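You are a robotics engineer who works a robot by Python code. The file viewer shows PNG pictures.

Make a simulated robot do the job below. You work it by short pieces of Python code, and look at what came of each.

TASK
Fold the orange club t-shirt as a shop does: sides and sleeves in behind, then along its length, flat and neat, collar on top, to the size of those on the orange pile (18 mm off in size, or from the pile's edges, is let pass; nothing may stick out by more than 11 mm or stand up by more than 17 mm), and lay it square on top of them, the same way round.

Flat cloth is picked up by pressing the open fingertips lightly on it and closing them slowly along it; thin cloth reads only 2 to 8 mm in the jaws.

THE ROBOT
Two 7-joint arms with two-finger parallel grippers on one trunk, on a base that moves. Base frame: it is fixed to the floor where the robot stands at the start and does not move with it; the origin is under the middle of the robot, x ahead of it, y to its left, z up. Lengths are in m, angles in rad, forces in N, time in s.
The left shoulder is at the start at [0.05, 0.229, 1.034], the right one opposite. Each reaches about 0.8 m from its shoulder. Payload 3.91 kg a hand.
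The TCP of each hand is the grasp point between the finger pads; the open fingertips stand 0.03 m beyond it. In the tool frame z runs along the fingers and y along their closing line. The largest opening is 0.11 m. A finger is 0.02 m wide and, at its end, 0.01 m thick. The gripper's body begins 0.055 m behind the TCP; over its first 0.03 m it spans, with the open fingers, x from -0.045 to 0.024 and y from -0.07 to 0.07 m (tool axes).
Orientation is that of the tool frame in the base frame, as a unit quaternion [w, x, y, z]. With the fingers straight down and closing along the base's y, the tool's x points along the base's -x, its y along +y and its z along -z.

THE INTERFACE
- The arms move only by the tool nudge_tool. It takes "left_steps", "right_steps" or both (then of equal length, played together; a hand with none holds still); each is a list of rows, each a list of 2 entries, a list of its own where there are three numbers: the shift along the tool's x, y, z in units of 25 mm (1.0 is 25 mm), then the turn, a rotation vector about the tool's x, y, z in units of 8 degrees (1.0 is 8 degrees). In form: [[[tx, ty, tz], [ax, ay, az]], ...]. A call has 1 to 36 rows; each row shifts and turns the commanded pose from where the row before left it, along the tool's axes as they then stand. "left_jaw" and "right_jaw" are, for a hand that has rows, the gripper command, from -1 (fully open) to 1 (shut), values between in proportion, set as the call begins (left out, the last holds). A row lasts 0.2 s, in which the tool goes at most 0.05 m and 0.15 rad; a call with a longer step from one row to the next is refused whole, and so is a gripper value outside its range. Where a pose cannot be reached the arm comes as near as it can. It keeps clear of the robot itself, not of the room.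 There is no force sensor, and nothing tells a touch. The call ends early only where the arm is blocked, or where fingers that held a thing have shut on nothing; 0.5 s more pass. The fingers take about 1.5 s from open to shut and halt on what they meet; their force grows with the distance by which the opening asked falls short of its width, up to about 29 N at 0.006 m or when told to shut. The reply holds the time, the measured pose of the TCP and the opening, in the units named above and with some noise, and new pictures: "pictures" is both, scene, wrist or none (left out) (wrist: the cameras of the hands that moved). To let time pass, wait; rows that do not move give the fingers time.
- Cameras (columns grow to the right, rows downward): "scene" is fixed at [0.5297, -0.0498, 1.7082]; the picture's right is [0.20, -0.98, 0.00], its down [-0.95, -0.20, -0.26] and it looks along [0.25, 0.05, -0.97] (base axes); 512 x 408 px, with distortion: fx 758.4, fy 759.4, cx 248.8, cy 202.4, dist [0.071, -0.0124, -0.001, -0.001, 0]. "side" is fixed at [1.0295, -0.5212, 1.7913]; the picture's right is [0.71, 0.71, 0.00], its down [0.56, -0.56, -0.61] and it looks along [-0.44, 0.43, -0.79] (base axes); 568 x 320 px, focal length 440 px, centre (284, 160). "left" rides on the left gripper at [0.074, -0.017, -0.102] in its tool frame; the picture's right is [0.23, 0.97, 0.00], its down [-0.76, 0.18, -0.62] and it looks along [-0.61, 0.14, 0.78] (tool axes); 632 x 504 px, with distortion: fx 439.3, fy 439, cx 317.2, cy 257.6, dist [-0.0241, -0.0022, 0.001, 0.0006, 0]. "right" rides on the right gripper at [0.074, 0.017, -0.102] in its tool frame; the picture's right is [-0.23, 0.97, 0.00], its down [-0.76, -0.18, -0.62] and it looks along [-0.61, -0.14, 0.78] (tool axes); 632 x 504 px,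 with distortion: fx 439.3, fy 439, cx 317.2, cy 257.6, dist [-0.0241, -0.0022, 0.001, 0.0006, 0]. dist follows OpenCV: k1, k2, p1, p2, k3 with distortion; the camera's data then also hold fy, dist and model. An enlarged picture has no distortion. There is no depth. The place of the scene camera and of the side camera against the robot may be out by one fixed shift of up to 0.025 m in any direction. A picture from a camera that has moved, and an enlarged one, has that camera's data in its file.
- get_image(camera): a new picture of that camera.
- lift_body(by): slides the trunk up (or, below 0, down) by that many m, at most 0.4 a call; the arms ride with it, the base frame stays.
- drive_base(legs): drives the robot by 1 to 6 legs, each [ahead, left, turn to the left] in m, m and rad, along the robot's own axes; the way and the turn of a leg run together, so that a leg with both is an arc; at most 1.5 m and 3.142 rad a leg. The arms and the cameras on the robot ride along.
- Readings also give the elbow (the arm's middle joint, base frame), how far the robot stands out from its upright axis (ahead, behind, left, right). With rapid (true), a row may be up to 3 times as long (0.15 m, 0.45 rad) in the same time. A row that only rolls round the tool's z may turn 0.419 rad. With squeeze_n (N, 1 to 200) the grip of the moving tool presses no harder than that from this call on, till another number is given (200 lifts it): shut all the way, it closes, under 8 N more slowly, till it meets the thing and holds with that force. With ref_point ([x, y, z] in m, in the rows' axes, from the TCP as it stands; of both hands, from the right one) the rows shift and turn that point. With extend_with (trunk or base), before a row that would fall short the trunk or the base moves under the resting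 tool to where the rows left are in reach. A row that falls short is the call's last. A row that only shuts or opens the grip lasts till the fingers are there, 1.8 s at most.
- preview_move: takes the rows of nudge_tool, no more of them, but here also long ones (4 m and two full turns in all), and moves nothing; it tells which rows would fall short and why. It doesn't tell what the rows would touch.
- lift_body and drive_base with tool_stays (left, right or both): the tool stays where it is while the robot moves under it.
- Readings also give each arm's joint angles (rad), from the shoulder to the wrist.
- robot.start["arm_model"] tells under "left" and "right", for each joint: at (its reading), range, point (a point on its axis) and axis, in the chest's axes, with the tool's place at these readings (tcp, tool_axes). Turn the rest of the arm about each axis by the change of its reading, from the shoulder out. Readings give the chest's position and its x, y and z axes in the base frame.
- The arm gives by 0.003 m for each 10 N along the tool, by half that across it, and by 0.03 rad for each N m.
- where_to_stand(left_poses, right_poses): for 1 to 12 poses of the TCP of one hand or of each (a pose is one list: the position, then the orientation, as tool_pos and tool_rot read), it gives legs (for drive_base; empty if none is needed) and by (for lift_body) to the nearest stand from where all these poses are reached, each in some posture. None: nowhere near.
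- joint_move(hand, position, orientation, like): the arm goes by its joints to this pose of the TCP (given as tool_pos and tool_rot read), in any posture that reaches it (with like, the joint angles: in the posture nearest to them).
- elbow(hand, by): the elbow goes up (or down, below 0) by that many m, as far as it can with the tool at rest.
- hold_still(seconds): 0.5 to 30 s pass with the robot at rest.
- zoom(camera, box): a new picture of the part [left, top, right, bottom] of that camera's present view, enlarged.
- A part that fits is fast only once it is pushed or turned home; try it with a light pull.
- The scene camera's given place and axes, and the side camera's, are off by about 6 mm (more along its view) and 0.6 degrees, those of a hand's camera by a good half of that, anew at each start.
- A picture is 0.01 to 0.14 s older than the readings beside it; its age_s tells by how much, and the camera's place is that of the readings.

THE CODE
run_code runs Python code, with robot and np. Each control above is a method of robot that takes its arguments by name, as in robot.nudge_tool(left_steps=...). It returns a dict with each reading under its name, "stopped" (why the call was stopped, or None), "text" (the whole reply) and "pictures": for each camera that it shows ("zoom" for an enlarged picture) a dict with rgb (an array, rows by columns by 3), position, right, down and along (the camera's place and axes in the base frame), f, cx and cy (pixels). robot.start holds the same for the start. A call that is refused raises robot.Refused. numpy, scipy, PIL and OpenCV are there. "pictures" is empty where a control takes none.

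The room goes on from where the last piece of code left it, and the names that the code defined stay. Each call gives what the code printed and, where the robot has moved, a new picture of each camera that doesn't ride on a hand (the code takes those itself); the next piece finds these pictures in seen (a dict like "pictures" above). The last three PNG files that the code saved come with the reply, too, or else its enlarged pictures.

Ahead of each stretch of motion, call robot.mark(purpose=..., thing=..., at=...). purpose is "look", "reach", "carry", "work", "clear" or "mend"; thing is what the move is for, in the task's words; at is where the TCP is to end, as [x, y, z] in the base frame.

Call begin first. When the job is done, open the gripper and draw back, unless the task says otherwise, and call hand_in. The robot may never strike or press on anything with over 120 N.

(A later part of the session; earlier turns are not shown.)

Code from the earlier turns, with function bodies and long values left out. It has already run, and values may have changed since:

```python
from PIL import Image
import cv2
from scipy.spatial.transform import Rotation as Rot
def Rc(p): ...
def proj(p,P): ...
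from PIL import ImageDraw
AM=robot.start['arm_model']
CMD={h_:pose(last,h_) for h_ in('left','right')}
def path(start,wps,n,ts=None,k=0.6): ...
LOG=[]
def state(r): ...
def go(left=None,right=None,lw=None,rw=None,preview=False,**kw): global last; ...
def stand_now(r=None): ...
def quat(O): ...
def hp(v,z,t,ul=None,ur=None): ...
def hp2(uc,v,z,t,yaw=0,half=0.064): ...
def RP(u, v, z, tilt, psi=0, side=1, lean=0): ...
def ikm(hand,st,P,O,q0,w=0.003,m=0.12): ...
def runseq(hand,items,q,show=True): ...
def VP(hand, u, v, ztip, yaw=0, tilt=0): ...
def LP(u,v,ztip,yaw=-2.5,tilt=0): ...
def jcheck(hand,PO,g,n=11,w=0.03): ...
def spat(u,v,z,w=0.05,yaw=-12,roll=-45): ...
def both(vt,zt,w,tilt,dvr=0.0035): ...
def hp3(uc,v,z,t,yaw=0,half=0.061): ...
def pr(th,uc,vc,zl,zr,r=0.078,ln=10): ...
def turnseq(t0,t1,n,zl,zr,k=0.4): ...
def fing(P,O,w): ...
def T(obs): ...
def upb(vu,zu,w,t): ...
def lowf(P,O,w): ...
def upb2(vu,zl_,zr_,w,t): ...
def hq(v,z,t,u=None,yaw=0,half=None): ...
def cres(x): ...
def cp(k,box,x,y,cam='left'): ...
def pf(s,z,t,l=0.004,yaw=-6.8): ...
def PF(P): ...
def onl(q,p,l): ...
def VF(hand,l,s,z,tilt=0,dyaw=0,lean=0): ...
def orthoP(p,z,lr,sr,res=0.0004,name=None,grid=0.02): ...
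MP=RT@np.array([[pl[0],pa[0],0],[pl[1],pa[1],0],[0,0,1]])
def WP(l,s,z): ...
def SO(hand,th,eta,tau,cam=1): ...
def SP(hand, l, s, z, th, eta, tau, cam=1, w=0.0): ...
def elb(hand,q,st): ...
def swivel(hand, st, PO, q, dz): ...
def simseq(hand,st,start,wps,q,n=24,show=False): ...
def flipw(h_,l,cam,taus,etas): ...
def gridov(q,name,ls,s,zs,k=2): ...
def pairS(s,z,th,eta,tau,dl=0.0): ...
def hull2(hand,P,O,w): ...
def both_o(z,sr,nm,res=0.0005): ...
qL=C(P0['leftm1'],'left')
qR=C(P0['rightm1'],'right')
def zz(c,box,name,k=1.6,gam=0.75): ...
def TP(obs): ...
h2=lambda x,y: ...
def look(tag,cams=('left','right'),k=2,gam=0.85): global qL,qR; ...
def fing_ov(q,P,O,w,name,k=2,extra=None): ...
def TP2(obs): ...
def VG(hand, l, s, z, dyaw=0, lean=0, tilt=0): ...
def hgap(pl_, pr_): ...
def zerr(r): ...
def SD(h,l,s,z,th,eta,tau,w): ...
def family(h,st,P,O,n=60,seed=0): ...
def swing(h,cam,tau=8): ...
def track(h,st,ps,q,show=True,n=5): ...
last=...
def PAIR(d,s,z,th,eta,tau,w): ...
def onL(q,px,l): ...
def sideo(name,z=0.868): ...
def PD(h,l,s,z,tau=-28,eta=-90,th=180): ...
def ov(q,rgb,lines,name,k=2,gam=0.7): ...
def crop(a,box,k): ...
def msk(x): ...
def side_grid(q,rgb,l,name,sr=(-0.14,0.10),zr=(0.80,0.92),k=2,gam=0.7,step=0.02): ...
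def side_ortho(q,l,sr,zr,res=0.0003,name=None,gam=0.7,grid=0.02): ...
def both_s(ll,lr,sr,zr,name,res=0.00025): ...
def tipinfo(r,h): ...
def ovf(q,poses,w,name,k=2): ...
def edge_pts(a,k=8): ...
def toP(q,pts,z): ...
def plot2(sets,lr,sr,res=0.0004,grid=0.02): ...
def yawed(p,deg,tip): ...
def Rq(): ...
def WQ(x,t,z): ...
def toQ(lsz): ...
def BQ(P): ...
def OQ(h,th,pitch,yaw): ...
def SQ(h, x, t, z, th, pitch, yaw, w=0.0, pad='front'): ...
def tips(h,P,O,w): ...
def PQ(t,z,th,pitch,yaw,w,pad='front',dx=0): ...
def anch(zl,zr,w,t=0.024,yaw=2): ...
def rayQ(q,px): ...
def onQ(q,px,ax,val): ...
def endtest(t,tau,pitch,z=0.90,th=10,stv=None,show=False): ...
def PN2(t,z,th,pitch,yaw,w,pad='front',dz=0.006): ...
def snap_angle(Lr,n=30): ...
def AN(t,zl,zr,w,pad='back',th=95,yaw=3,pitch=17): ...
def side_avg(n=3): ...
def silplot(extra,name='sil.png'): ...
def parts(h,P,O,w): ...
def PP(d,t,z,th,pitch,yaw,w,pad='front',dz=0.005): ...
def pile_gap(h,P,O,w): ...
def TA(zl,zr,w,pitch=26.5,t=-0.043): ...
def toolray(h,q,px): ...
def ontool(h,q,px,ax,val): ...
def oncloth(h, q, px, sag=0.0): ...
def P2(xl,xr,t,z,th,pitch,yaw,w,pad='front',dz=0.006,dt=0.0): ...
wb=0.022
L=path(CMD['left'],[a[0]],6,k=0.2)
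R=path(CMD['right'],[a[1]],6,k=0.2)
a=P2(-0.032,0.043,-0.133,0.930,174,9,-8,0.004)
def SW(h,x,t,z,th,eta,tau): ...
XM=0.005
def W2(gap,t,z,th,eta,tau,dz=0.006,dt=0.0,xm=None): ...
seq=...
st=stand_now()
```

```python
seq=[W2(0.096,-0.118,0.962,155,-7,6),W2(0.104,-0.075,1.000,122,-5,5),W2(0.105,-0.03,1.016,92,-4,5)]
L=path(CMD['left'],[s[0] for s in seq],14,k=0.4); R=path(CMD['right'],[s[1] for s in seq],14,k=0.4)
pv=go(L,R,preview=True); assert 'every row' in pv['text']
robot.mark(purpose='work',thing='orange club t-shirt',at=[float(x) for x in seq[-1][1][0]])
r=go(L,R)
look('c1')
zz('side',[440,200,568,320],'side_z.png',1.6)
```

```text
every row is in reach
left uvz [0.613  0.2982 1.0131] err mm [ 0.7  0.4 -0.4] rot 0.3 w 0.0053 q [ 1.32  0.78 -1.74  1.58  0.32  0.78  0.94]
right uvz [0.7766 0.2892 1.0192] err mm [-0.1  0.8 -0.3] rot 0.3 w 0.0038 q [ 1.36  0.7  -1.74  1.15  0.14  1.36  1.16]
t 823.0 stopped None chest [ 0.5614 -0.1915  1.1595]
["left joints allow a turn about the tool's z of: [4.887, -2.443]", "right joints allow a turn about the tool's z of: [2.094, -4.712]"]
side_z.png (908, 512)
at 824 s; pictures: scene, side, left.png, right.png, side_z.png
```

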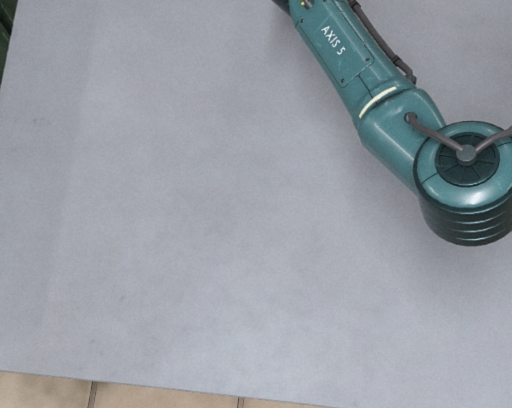

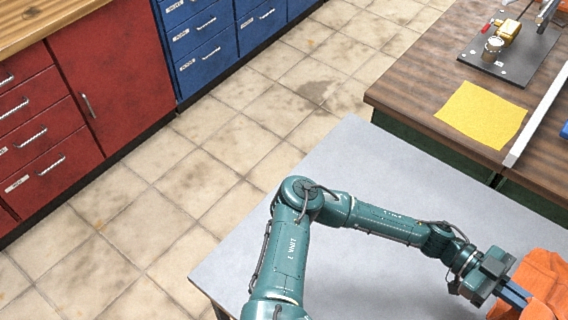

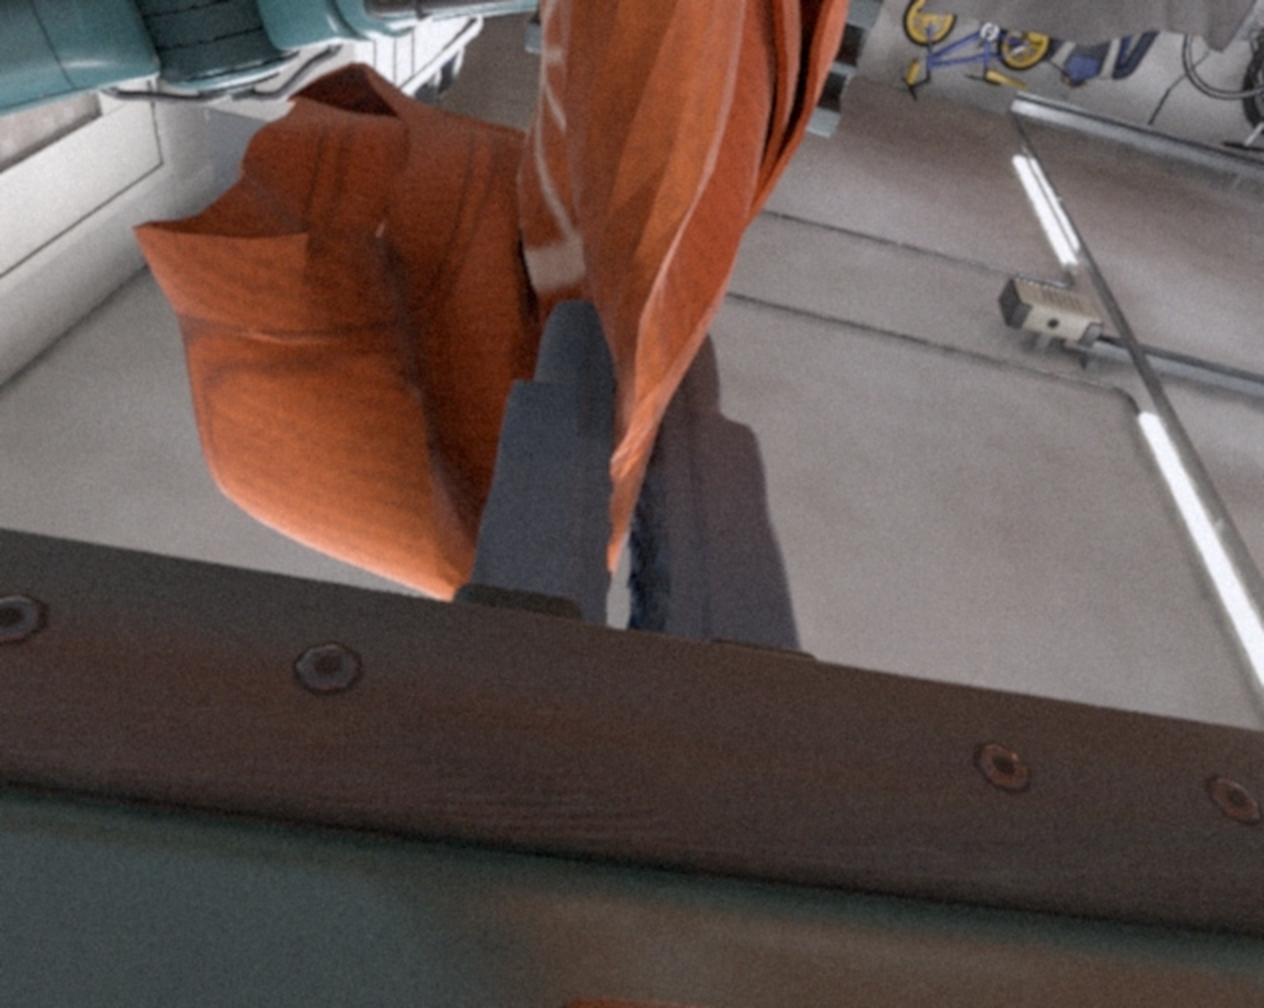

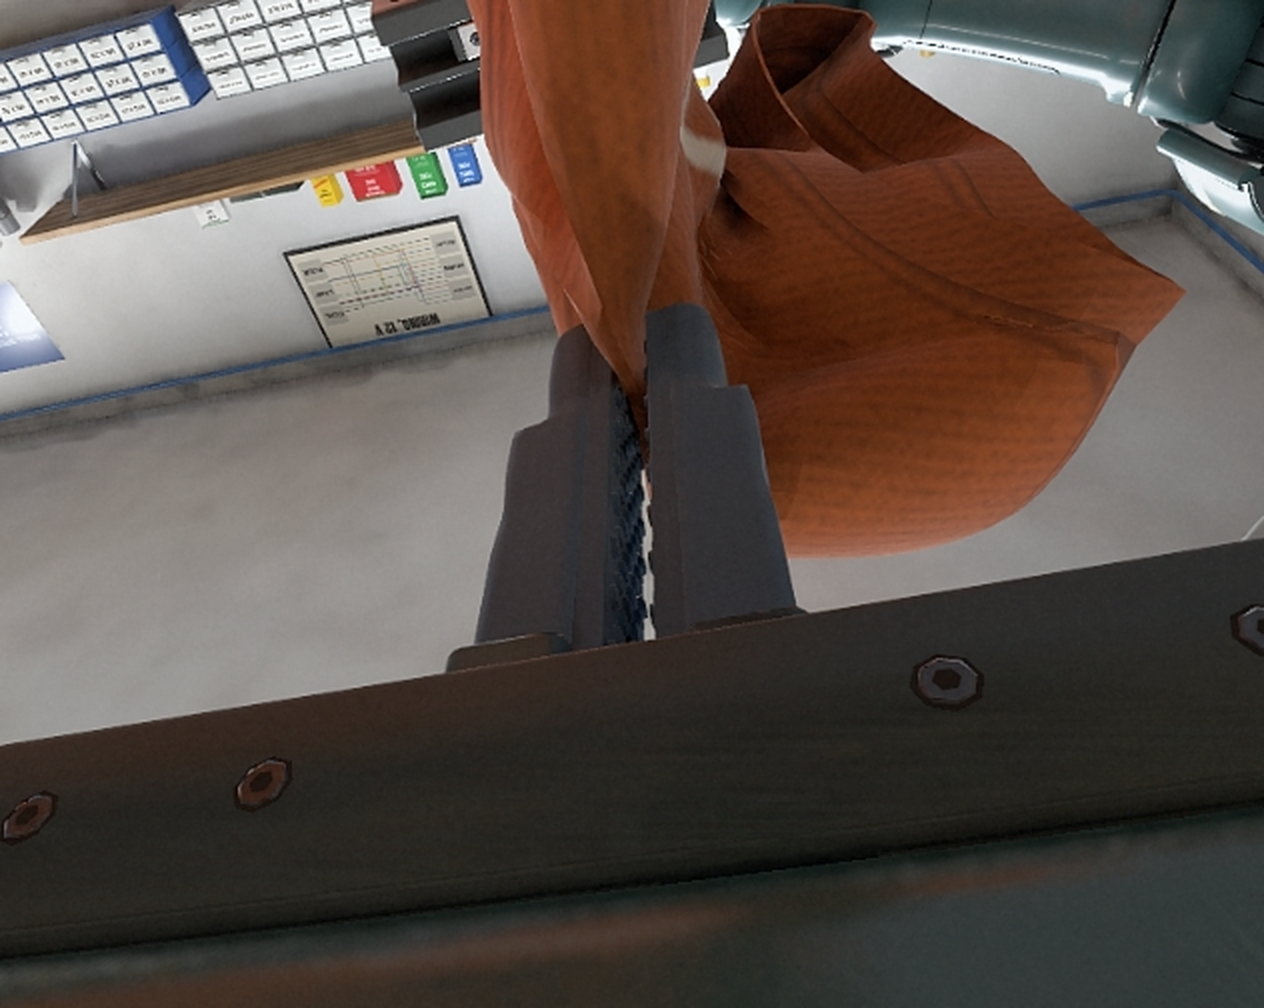

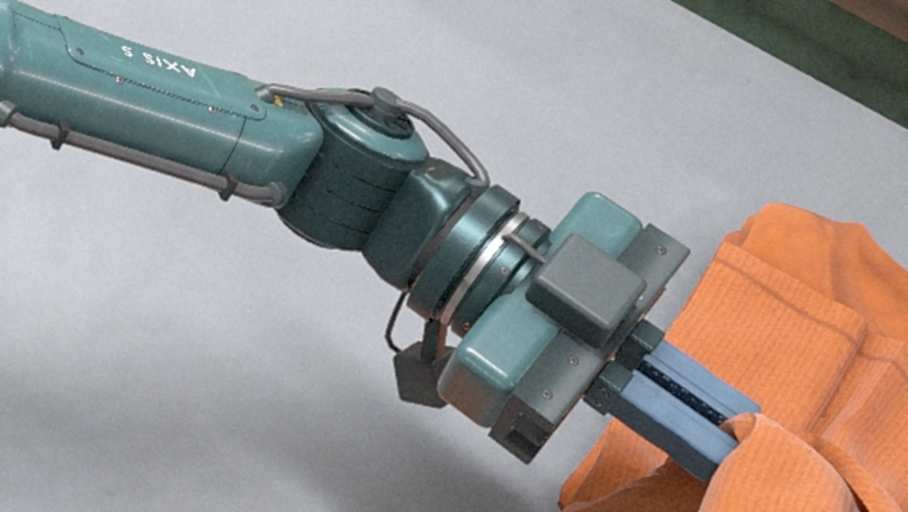

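```python
for nm,a,b in(('left tip',(135,228),(1018,150)),('right tip',(240,175),(1185,292)),('neck',(350,65),(805,8))):
    X,e=TP2([(qL,h2(*a)),(qR,h2(*b))]); print(nm,toQ(X).round(4),e)
print([tips(h,*CMD[h],0)[0] for h in('left','right')])
print('edge in jaw L',ontool('left',qL,h2(625,465),1,0.0),ontool('left',qL,h2(612,570),1,0.0),' R',ontool('right',qR,h2(640,430),1,0.0),ontool('right',qR,h2(648,500),1,0.0))
```

```text
left tip [-0.016  -0.1272  1.0309] [0.0039, 0.0039]
right tip [ 0.0415 -0.1342  1.0416] [0.0006, 0.0006]
neck [-0.0187 -0.0806  0.9899] [0.0048, 0.0048]
[array([-0.0475, -0.03  ,  1.016 ]), array([ 0.0575, -0.03  ,  1.022 ])]
edge in jaw L [ 0.0083  0.     -0.0116] [ 0.0015  0.     -0.0244]  R [0.0058 0.     0.0026] [ 0.0015  0.     -0.0082]
at 824 s; pictures: none, as the robot has not moved
```

```python
seq=[W2(0.106,0.02,1.016,55,-4,6),W2(0.107,0.06,1.002,14,-3,8)]
L=path(CMD['left'],[s[0] for s in seq],13,k=0.4); R=path(CMD['right'],[s[1] for s in seq],13,k=0.4)
pv=go(L,R,preview=True); assert 'every row' in pv['text']
robot.mark(purpose='work',thing='orange club t-shirt',at=[float(x) for x in seq[-1][1][0]])
r=go(L,R)
look('c2')
zz('side',[440,180,568,320],'side_z.png',1.6)
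```

```text
every row is in reach
left uvz [0.617  0.3831 0.9989] err mm [ 0.6  1.2 -0.6] rot 0.3 w 0.0053 q [ 1.45  0.64 -1.97  1.32  0.68  0.81  2.11]
right uvz [0.782  0.3728 1.005 ] err mm [-0.4  0.5 -0.5] rot 0.2 w 0.0036 q [ 1.41  0.47 -1.95  0.78  0.42  1.36  2.46]
t 826.7 stopped None chest [ 0.5614 -0.1914  1.1597]
["left joints allow a turn about the tool's z of: [6.109, -1.047]", "right joints allow a turn about the tool's z of: [0.524, -5.76]"]
side_z.png (908, 512)
at 829 s; pictures: scene, side, left.png, right.png, side_z.png
```

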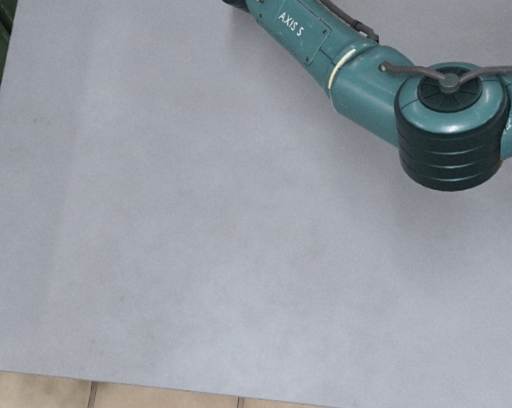

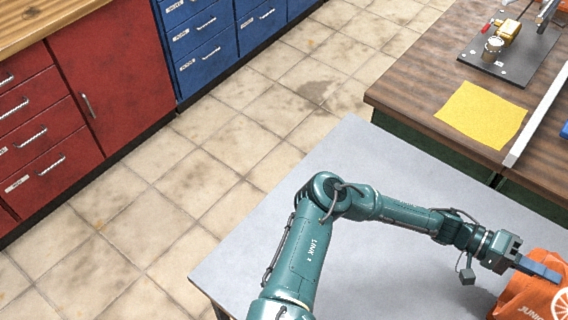

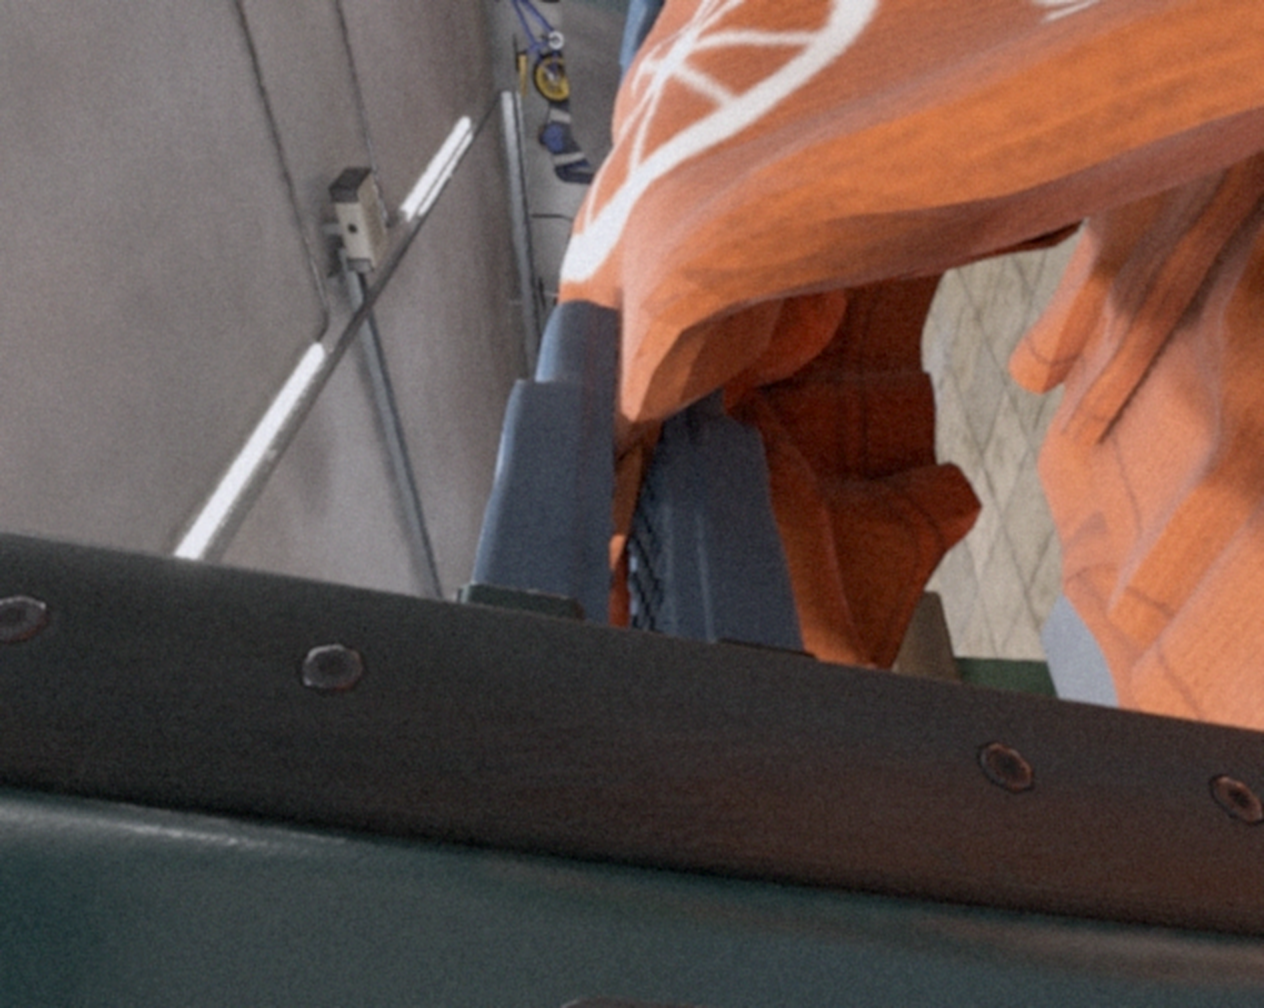

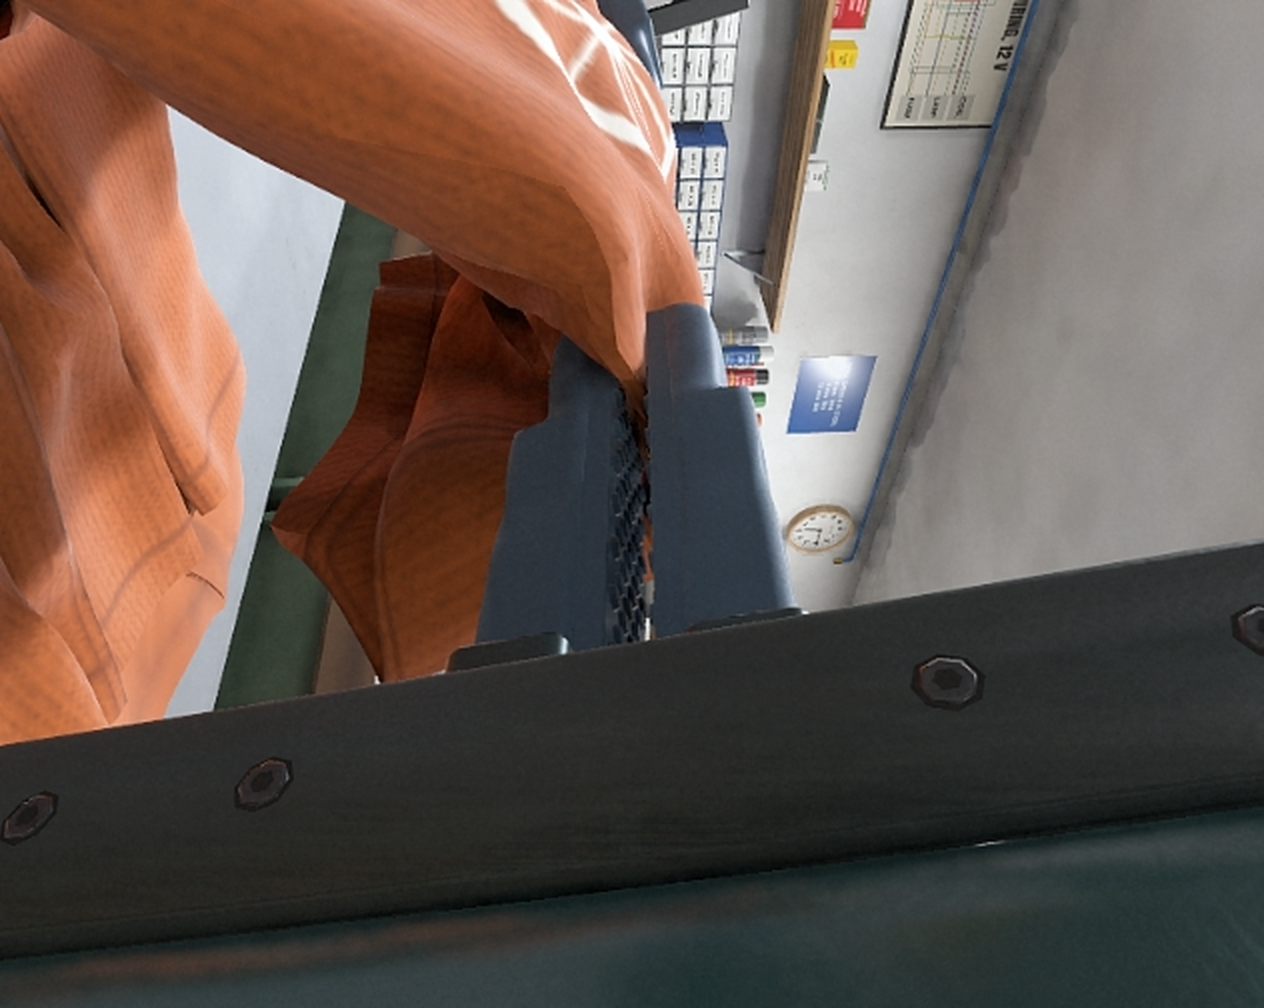

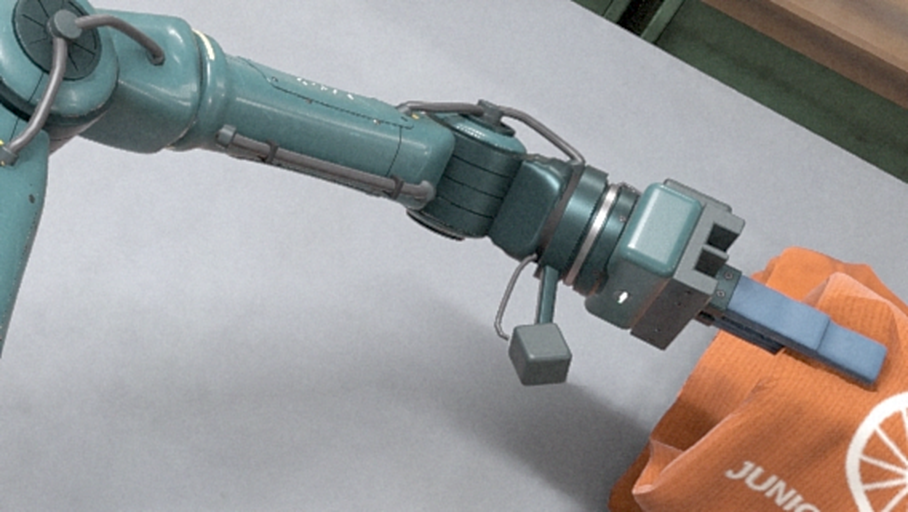

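```python
def orthoQ(q,z,xr,tr,res=0.0004,name=None,grid=0.02,gam=0.85):
    xs=np.arange(xr[0],xr[1],res); ts=np.arange(tr[1],tr[0],-res); T,X=np.meshgrid(ts,xs,indexing='ij')
    o=WQ(0,0,z); ex=WQ(1,0,z)-o; et=WQ(0,1,z)-o
    Pw=o+X.reshape(-1,1)*ex+T.reshape(-1,1)*et
    px_=proj(q,Pw).astype('f4'); c=(Pw-np.array(q['position']))@Rc(q).T; px_[(c[:,2]<0.01)|((c[:,0]**2+c[:,1]**2)>2*c[:,2]**2)]=-10
    im=cv2.remap(q['rgb'],px_[:,0].reshape(T.shape),px_[:,1].reshape(T.shape),cv2.INTER_CUBIC); im=(255*(im/255.)**gam).astype('u1')
    I=Image.fromarray(im); d=ImageDraw.Draw(I,'RGBA')
    for g in np.arange(np.ceil(tr[0]/grid)*grid,tr[1],grid):
        r=(tr[1]-g)/res; d.line([(0,r),(I.width,r)],fill=(0,255,255,50)); d.text((2,r-10),f'{g:.2f}',fill=(255,255,0,255))
    for g in np.arange(np.ceil(xr[0]/grid)*grid,xr[1],grid):
        r=(g-xr[0])/res; d.line([(r,0),(r,I.height)],fill=(0,255,255,50)); d.text((r+2,2),f'{g:.2f}',fill=(255,255,0,255))
    if name: I.save(name)
    return I
def bothQ(z,tr,name,res=0.0005,xr=(-0.14,0.14)):
    a=orthoQ(qL,z,xr,tr,res); b=orthoQ(qR,z,xr,tr,res); c=Image.new('RGB',(a.width+b.width,a.height)); c.paste(a,(0,0)); c.paste(b,(a.width,0)); c.save(name)
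bothQ(0.866,(-0.02,0.28),'oo.png')
for nm,a,b in(('left tip',(980,505),(380,265)),('right tip',(930,372),(273,528))):
    X,e=TP2([(qL,h2(*a)),(qR,h2(*b))]); print(nm,toQ(X).round(4),e)
zz('left',[380,60,632,400],'lz.png',1.8,0.8); zz('right',[0,0,300,380],'rz.png',1.8,0.8)
```

```text
left tip [-0.0458  0.0954  0.9387] [0.0058, 0.0058]
right tip [0.0339 0.1193 0.9247] [0.0003, 0.0003]
lz.png (1137, 907)
rz.png (1137, 907)
at 829 s; pictures: oo.png, lz.png, rz.png
```

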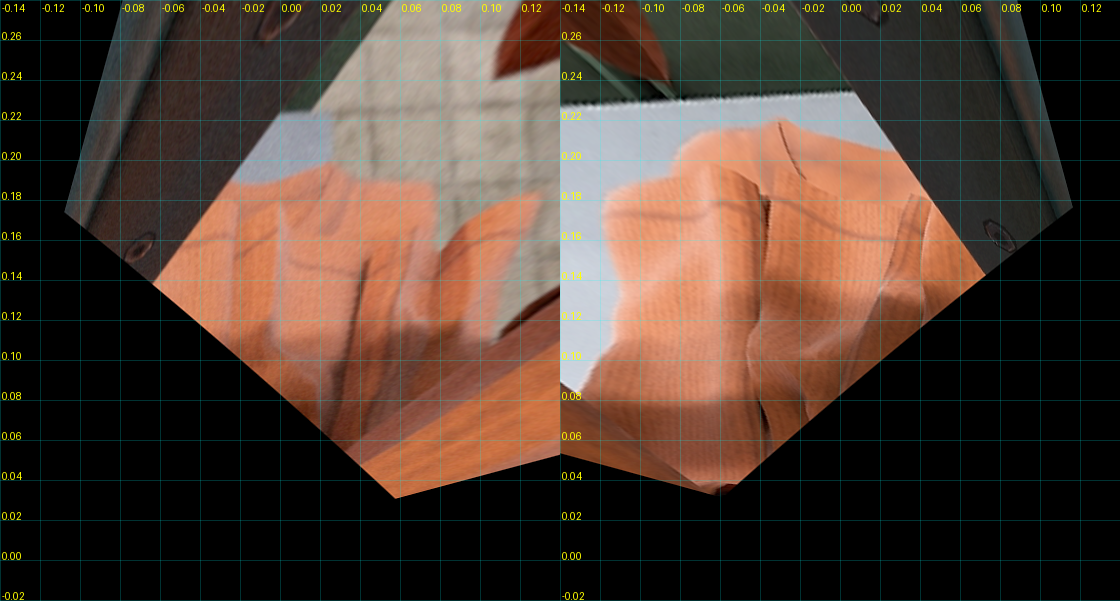

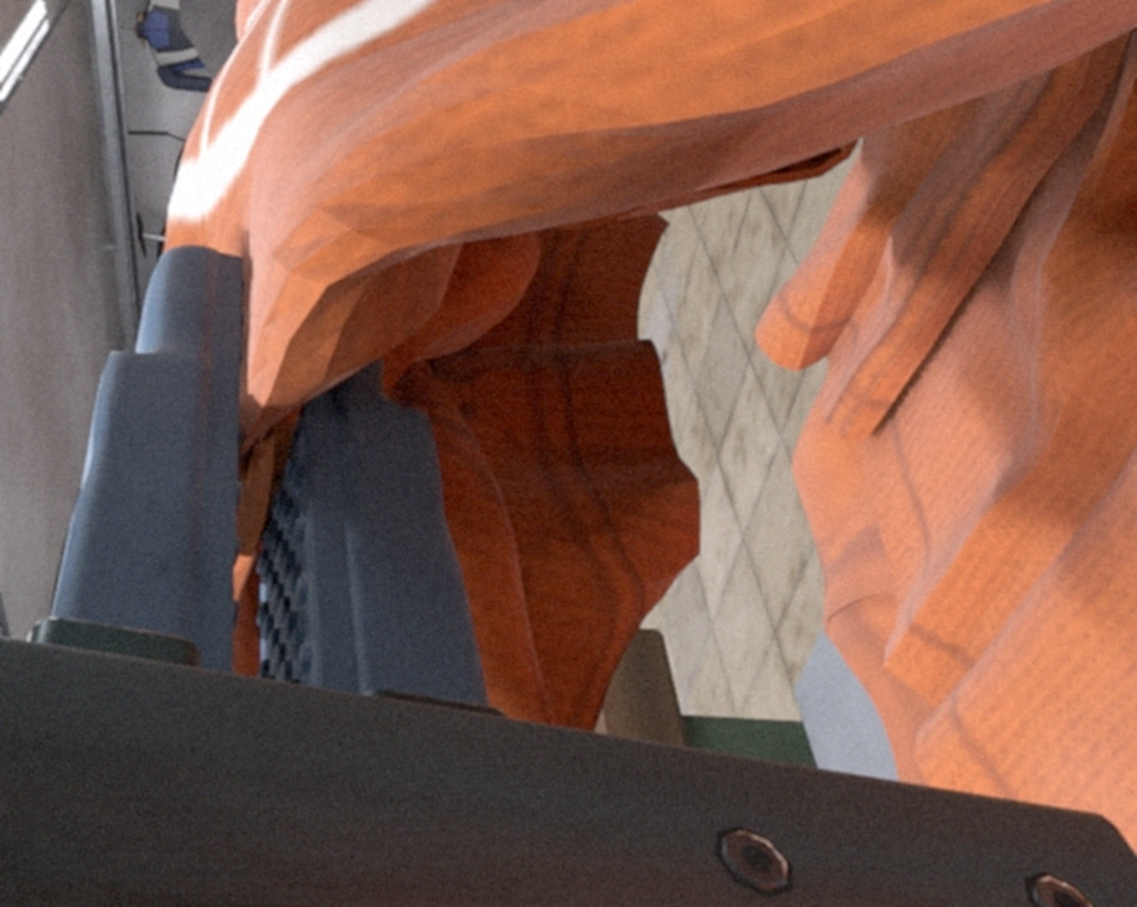

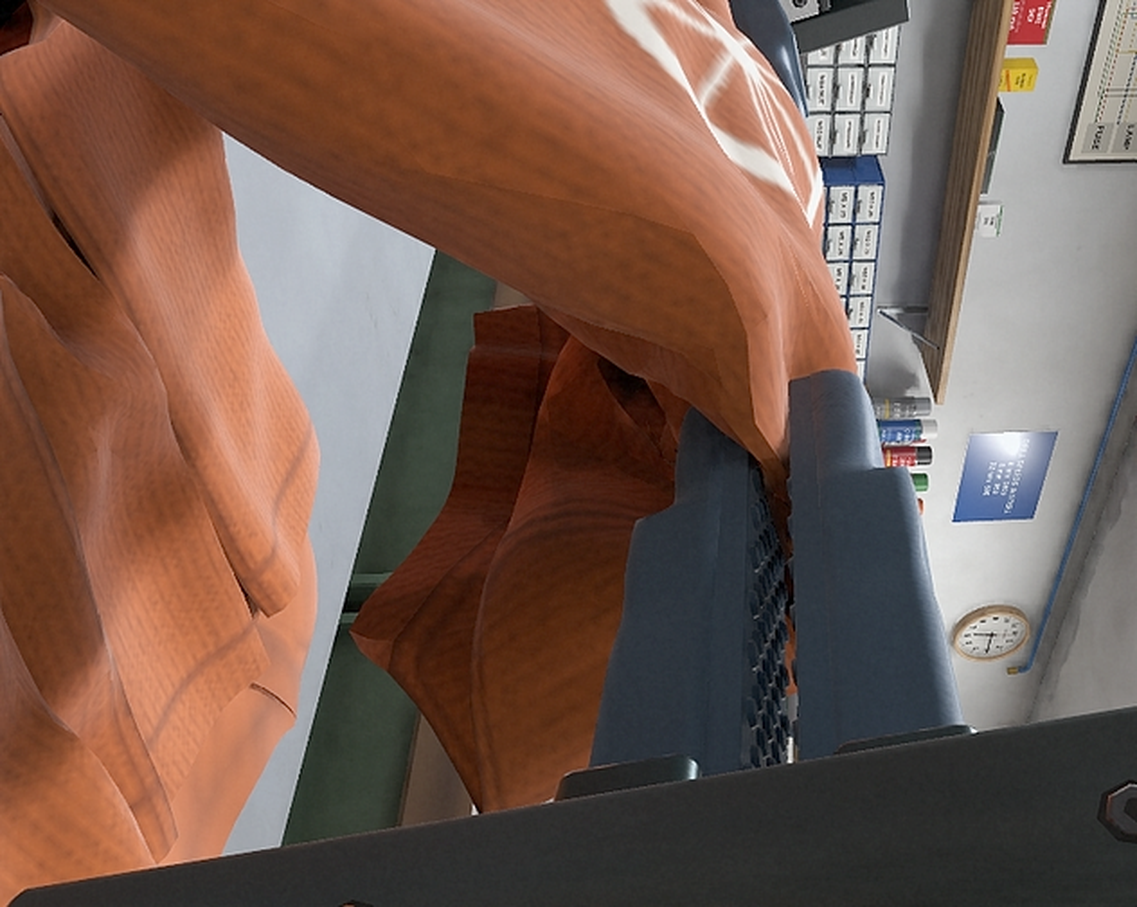

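```python
def G2(xm,gap,t,z,th,pitch,yaw,dz=0.006,dt=0.0): return SQ('left',xm-gap/2,t-dt/2,z,th,pitch,yaw,0,'mid'),SQ('right',xm+gap/2,t+dt/2,z+dz,th,pitch,yaw,0,'mid')
seq=[G2(0.003,0.111,0.11,0.975,28,2,15),G2(0.002,0.112,0.135,0.935,30,8,19),G2(0.001,0.112,0.105,0.873,18,16,18),G2(0.007,0.112,0.15,0.873,18,16,23),G2(0.0075,0.112,0.135,0.89,10,14,18),G2(0.0075,0.112,0.113,0.884,4,12,14)]
st=stand_now()
for dzc in(-0.06,-0.10):
    stv=(st[0],st[1],st[2],st[3]+dzc)
    for h,i in(('left',0),('right',1)):
        q,e=ikm(h,stv,*CMD[h],np.array(last[h+'_joint angles'])); print(dzc,h,round(e,4),q.round(2)); track(h,stv,[CMD[h]]+[s[i] for s in seq],q)
for s in seq: print(pile_gap('left',*s[0],0.005),pile_gap('right',*s[1],0.004))
```

```text
-0.06 left 0.0 [ 1.58  0.69 -1.97  1.43  0.69  0.74  2.19]
     0.0 [ 1.56  0.64 -1.95  1.32  0.63  0.6   1.99] elb [0.23 0.19 1.09]
     0.0 [ 1.54  0.58 -1.99  1.22  0.59  0.53  1.97] elb [0.25 0.2  1.08]
     0.0 [ 1.55  0.58 -2.1   1.31  0.61  0.46  2.1 ] elb [0.25 0.2  1.08]
     0.0 [ 1.52  0.49 -2.08  1.13  0.63  0.45  2.12] elb [0.28 0.2  1.08]
     0.0 [ 1.57  0.5  -2.14  1.15  0.65  0.56  2.29] elb [0.27 0.2  1.09]
     0.0 [ 1.55  0.51 -2.16  1.17  0.67  0.64  2.36] elb [0.27 0.2  1.08]
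-0.06 right 0.0 [ 1.54  0.54 -1.95  0.92  0.42  1.29  2.53]
     0.0 [ 1.51  0.44 -1.94  0.75  0.35  1.19  2.31] elb [0.97 0.07 1.07]
     0.0 [ 1.47  0.35 -1.98  0.6   0.31  1.15  2.27] elb [0.94 0.08 1.06]
     0.0 [ 1.48  0.43 -2.08  0.79  0.28  1.02  2.39] elb [0.96 0.07 1.06]
     0.0 [ 1.4   0.26 -2.06  0.43  0.29  1.11  2.44] elb [0.92 0.09 1.04]
     0.0 [ 1.42  0.26 -2.08  0.41  0.31  1.23  2.6 ] elb [0.92 0.09 1.04]
     0.0 [ 1.41  0.3  -2.08  0.47  0.32  1.28  2.68] elb [0.93 0.09 1.04]
-0.1 left 0.0 [ 1.68  0.71 -1.98  1.47  0.69  0.7   2.27]
     0.0 [ 1.66  0.66 -1.97  1.36  0.61  0.57  2.07] elb [0.23 0.19 1.07]
     0.0 [ 1.64  0.6  -2.01  1.28  0.58  0.51  2.05] elb [0.24 0.2  1.07]
     0.0 [ 1.65  0.6  -2.13  1.37  0.6   0.43  2.18] elb [0.24 0.19 1.07]
     0.0 [ 1.62  0.51 -2.11  1.2   0.61  0.42  2.2 ] elb [0.27 0.2  1.06]
     0.0 [ 1.67  0.52 -2.17  1.21  0.64  0.54  2.36] elb [0.27 0.2  1.08]
     0.0 [ 1.65  0.54 -2.18  1.25  0.66  0.61  2.42] elb [0.26 0.2  1.07]
-0.1 right 0.0 [ 1.62  0.57 -1.95  0.97  0.42  1.26  2.6 ]
     0.0 [ 1.59  0.47 -1.94  0.81  0.34  1.16  2.37] elb [0.97 0.07 1.06]
     0.0 [ 1.55  0.4  -1.98  0.69  0.3   1.11  2.33] elb [0.95 0.08 1.05]
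     0.0 [ 1.57  0.47 -2.09  0.88  0.26  0.99  2.45] elb [0.97 0.07 1.05]
     0.0 [ 1.51  0.33 -2.07  0.59  0.28  1.05  2.48] elb [0.94 0.09 1.03]
     0.0 [ 1.52  0.33 -2.09  0.57  0.3   1.17  2.64] elb [0.94 0.09 1.04]
     0.0 [ 1.51  0.37 -2.09  0.62  0.32  1.22  2.72] elb [0.95 0.08 1.03]
(0.062, 0.905) (0.071, 0.911)
(0.051, 0.876) (0.058, 0.882)
(0.001, 0.825) (0.008, 0.831)
(0.001, 0.826) (0.008, 0.832)
(0.019, 0.839) (0.025, 0.845)
(0.014, 0.831) (0.02, 0.837)
at 829 s; pictures: none, as the robot has not moved
```

```python
robot.mark(purpose='work',thing='orange club t-shirt',at=[float(x) for x in seq[1][1][0]])
r=robot.lift_body(by=-0.09,tool_stays='both'); last=r; LOG.append(r); state(r); print(r['text'][-600:])
```

```text
left uvz [0.6169 0.3833 0.9993] err mm [ 0.6  1.5 -0.2] rot 0.3 w 0.0053 q [ 1.66  0.7  -1.99  1.45  0.7   0.72  2.25]
right uvz [0.7823 0.3727 1.006 ] err mm [-0.1  0.4  0.5] rot 0.1 w 0.0036 q [ 1.6   0.56 -1.96  0.96  0.43  1.27  2.58]
t 830.7 stopped None chest [ 0.5615 -0.1913  1.0698]
-0.406]
left_width: 0.0053
left_joint angles: [1.66, 0.696, -1.988, 1.452, 0.695, 0.719, 2.248]
left_elbow: [0.7621, -0.1809, 1.084]
right_tool_pos: [1.3064, 0.066, 1.006]
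right_tool_rot: [-0.434, -0.516, 0.439, 0.594]
right_width: 0.0036
right_joint angles: [1.602, 0.557, -1.963, 0.956, 0.429, 1.274, 2.576]
right_elbow: [1.5521, -0.232, 1.071]
trunk travel left (down, up): [-0.289, 0.214]
robot x, y, heading: [1.1459, -0.5204, 1.473]
stands out: [0.65, 0.3, 0.49, 0.44]
chest position: [1.1462, -0.5182, 1.0698]
chest axes: [[0.0939, 0.9956, -0.0001], [-0.9956, 0.0939, 0.0], [0.0, 0.0001, 1.0]]
at 831 s; pictures: scene, side
```

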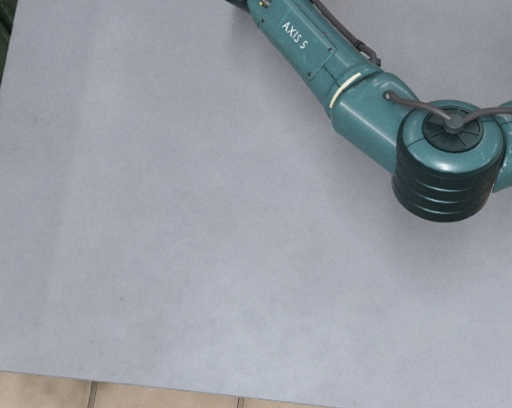

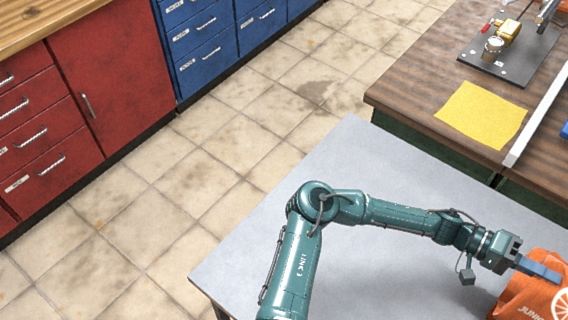

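```python
seq=[G2(0.003,0.110,0.105,0.985,25,1,14),G2(0.002,0.112,0.132,0.955,30,6,18)]
L=path(CMD['left'],[s[0] for s in seq],12); R=path(CMD['right'],[s[1] for s in seq],12)
pv=go(L,R,preview=True); assert 'every row' in pv['text']
r=go(L,R)
look('c3')
zz('side',[440,180,568,320],'side_z.png',1.6)
```

```text
every row is in reach
left uvz [0.6167 0.4493 0.9576] err mm [ 0.7  0.9 -0.5] rot 0.1 w 0.0053 q [ 1.63  0.61 -2.    1.28  0.58  0.53  2.05]
right uvz [0.7841 0.4386 0.9641] err mm [-0.4 -0.1 -0. ] rot 0.2 w 0.0036 q [ 1.55  0.4  -1.96  0.69  0.31  1.14  2.33]
t 834.5 stopped None chest [ 0.5615 -0.1913  1.0697]
["left joints allow a turn about the tool's z of: [6.109, -1.222]", "right joints allow a turn about the tool's z of: [0.698, -5.585]"]
side_z.png (908, 512)
at 838 s; pictures: scene, side, left.png, right.png, side_z.png
```

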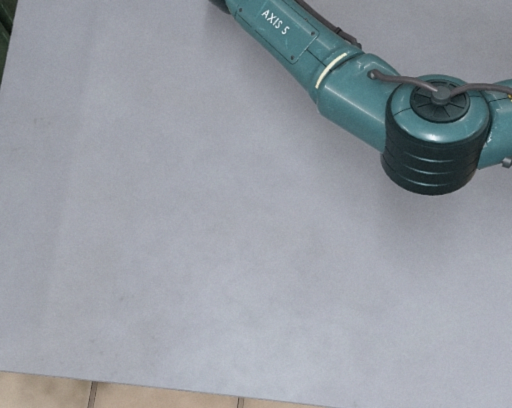

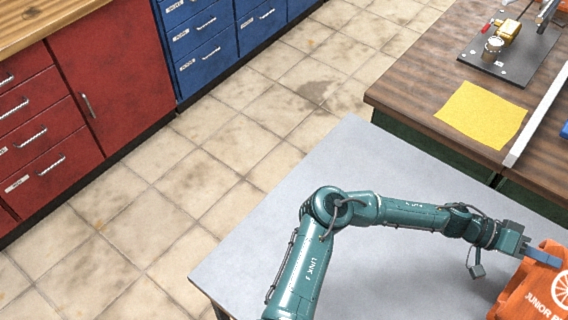

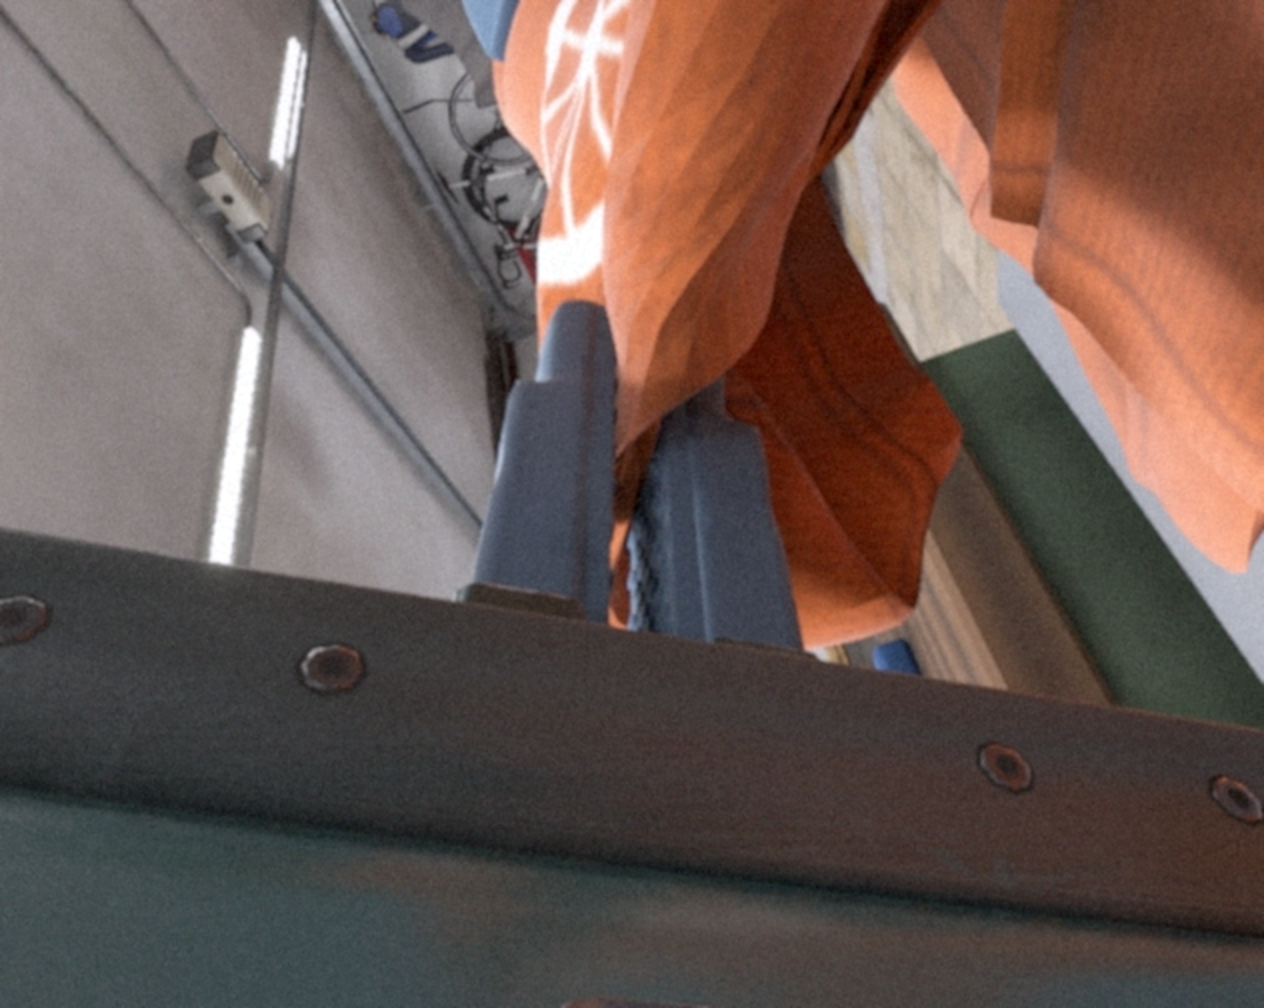

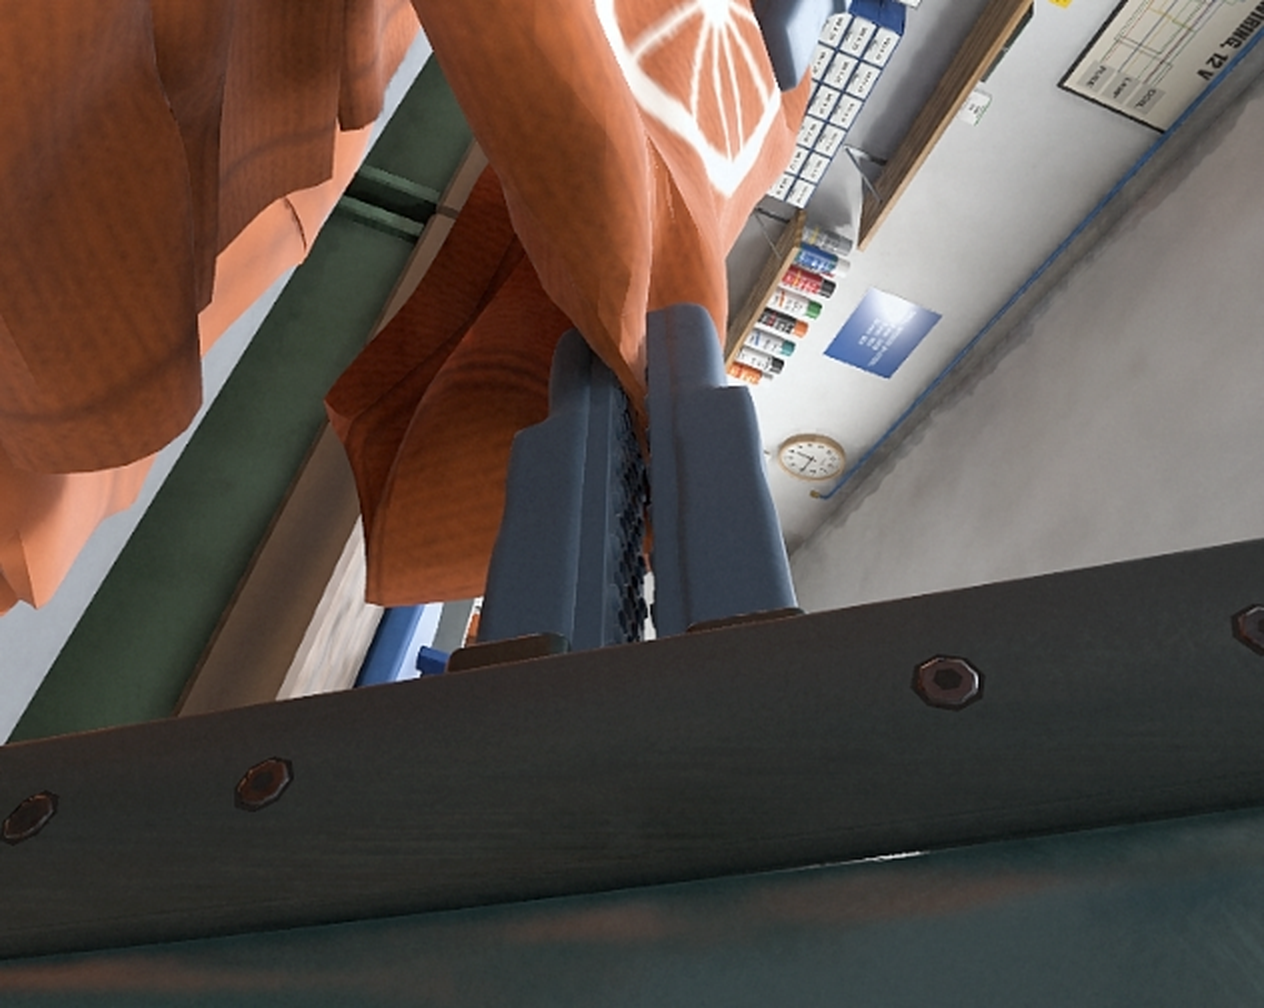

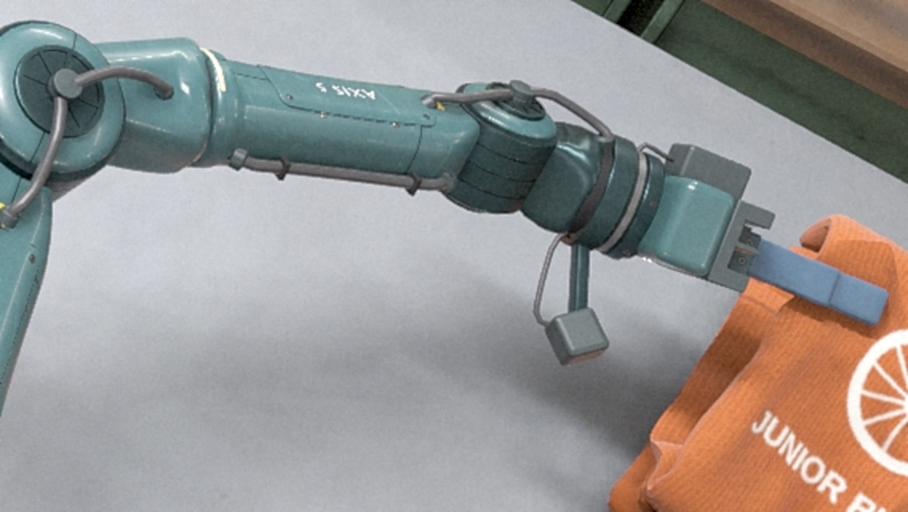

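```python
print('cams',BQ(qL['position']).round(3),BQ(qR['position']).round(3))
print('L tip',onQ(qL,h2(962,435),0,-0.058),'L shoulder',onQ(qL,h2(915,607),0,-0.094))
print('R tip',onQ(qR,h2(325,403),0,0.054),'R shoulder',onQ(qR,h2(366,603),0,0.088))
print('hem L flap inner',onQ(qL,h2(1037,278),2,0.868),onQ(qL,h2(1037,278),0,-0.025))
print('hem R',onQ(qR,h2(200,410),2,0.875),onQ(qR,h2(30,470),0,0.085))
print('pile L tip',onQ(qL,h2(1135,478),2,0.857),'pile L sh',onQ(qL,h2(1245,572),2,0.855),' pile R',onQ(qR,h2(35,606),2,0.86),onQ(qR,h2(135,503),2,0.86))
```

```text
cams [-0.161  0.026  0.943] [0.164 0.024 0.949]
L tip [-0.058   0.1805  0.8969] L shoulder [-0.094   0.1736  0.9207]
R tip [0.054  0.1764 0.9033] R shoulder [0.088  0.1893 0.9253]
hem L flap inner [-0.0288  0.1759  0.868 ] [-0.025   0.1803  0.8658]
hem R [0.054  0.1938 0.875 ] [0.085  0.1844 0.8584]
pile L tip [-0.0613  0.2156  0.857 ] pile L sh [-0.0949  0.2034  0.855 ]  pile R [0.0999 0.2134 0.86  ] [0.0641 0.2264 0.86  ]
at 838 s; pictures: none, as the robot has not moved
```

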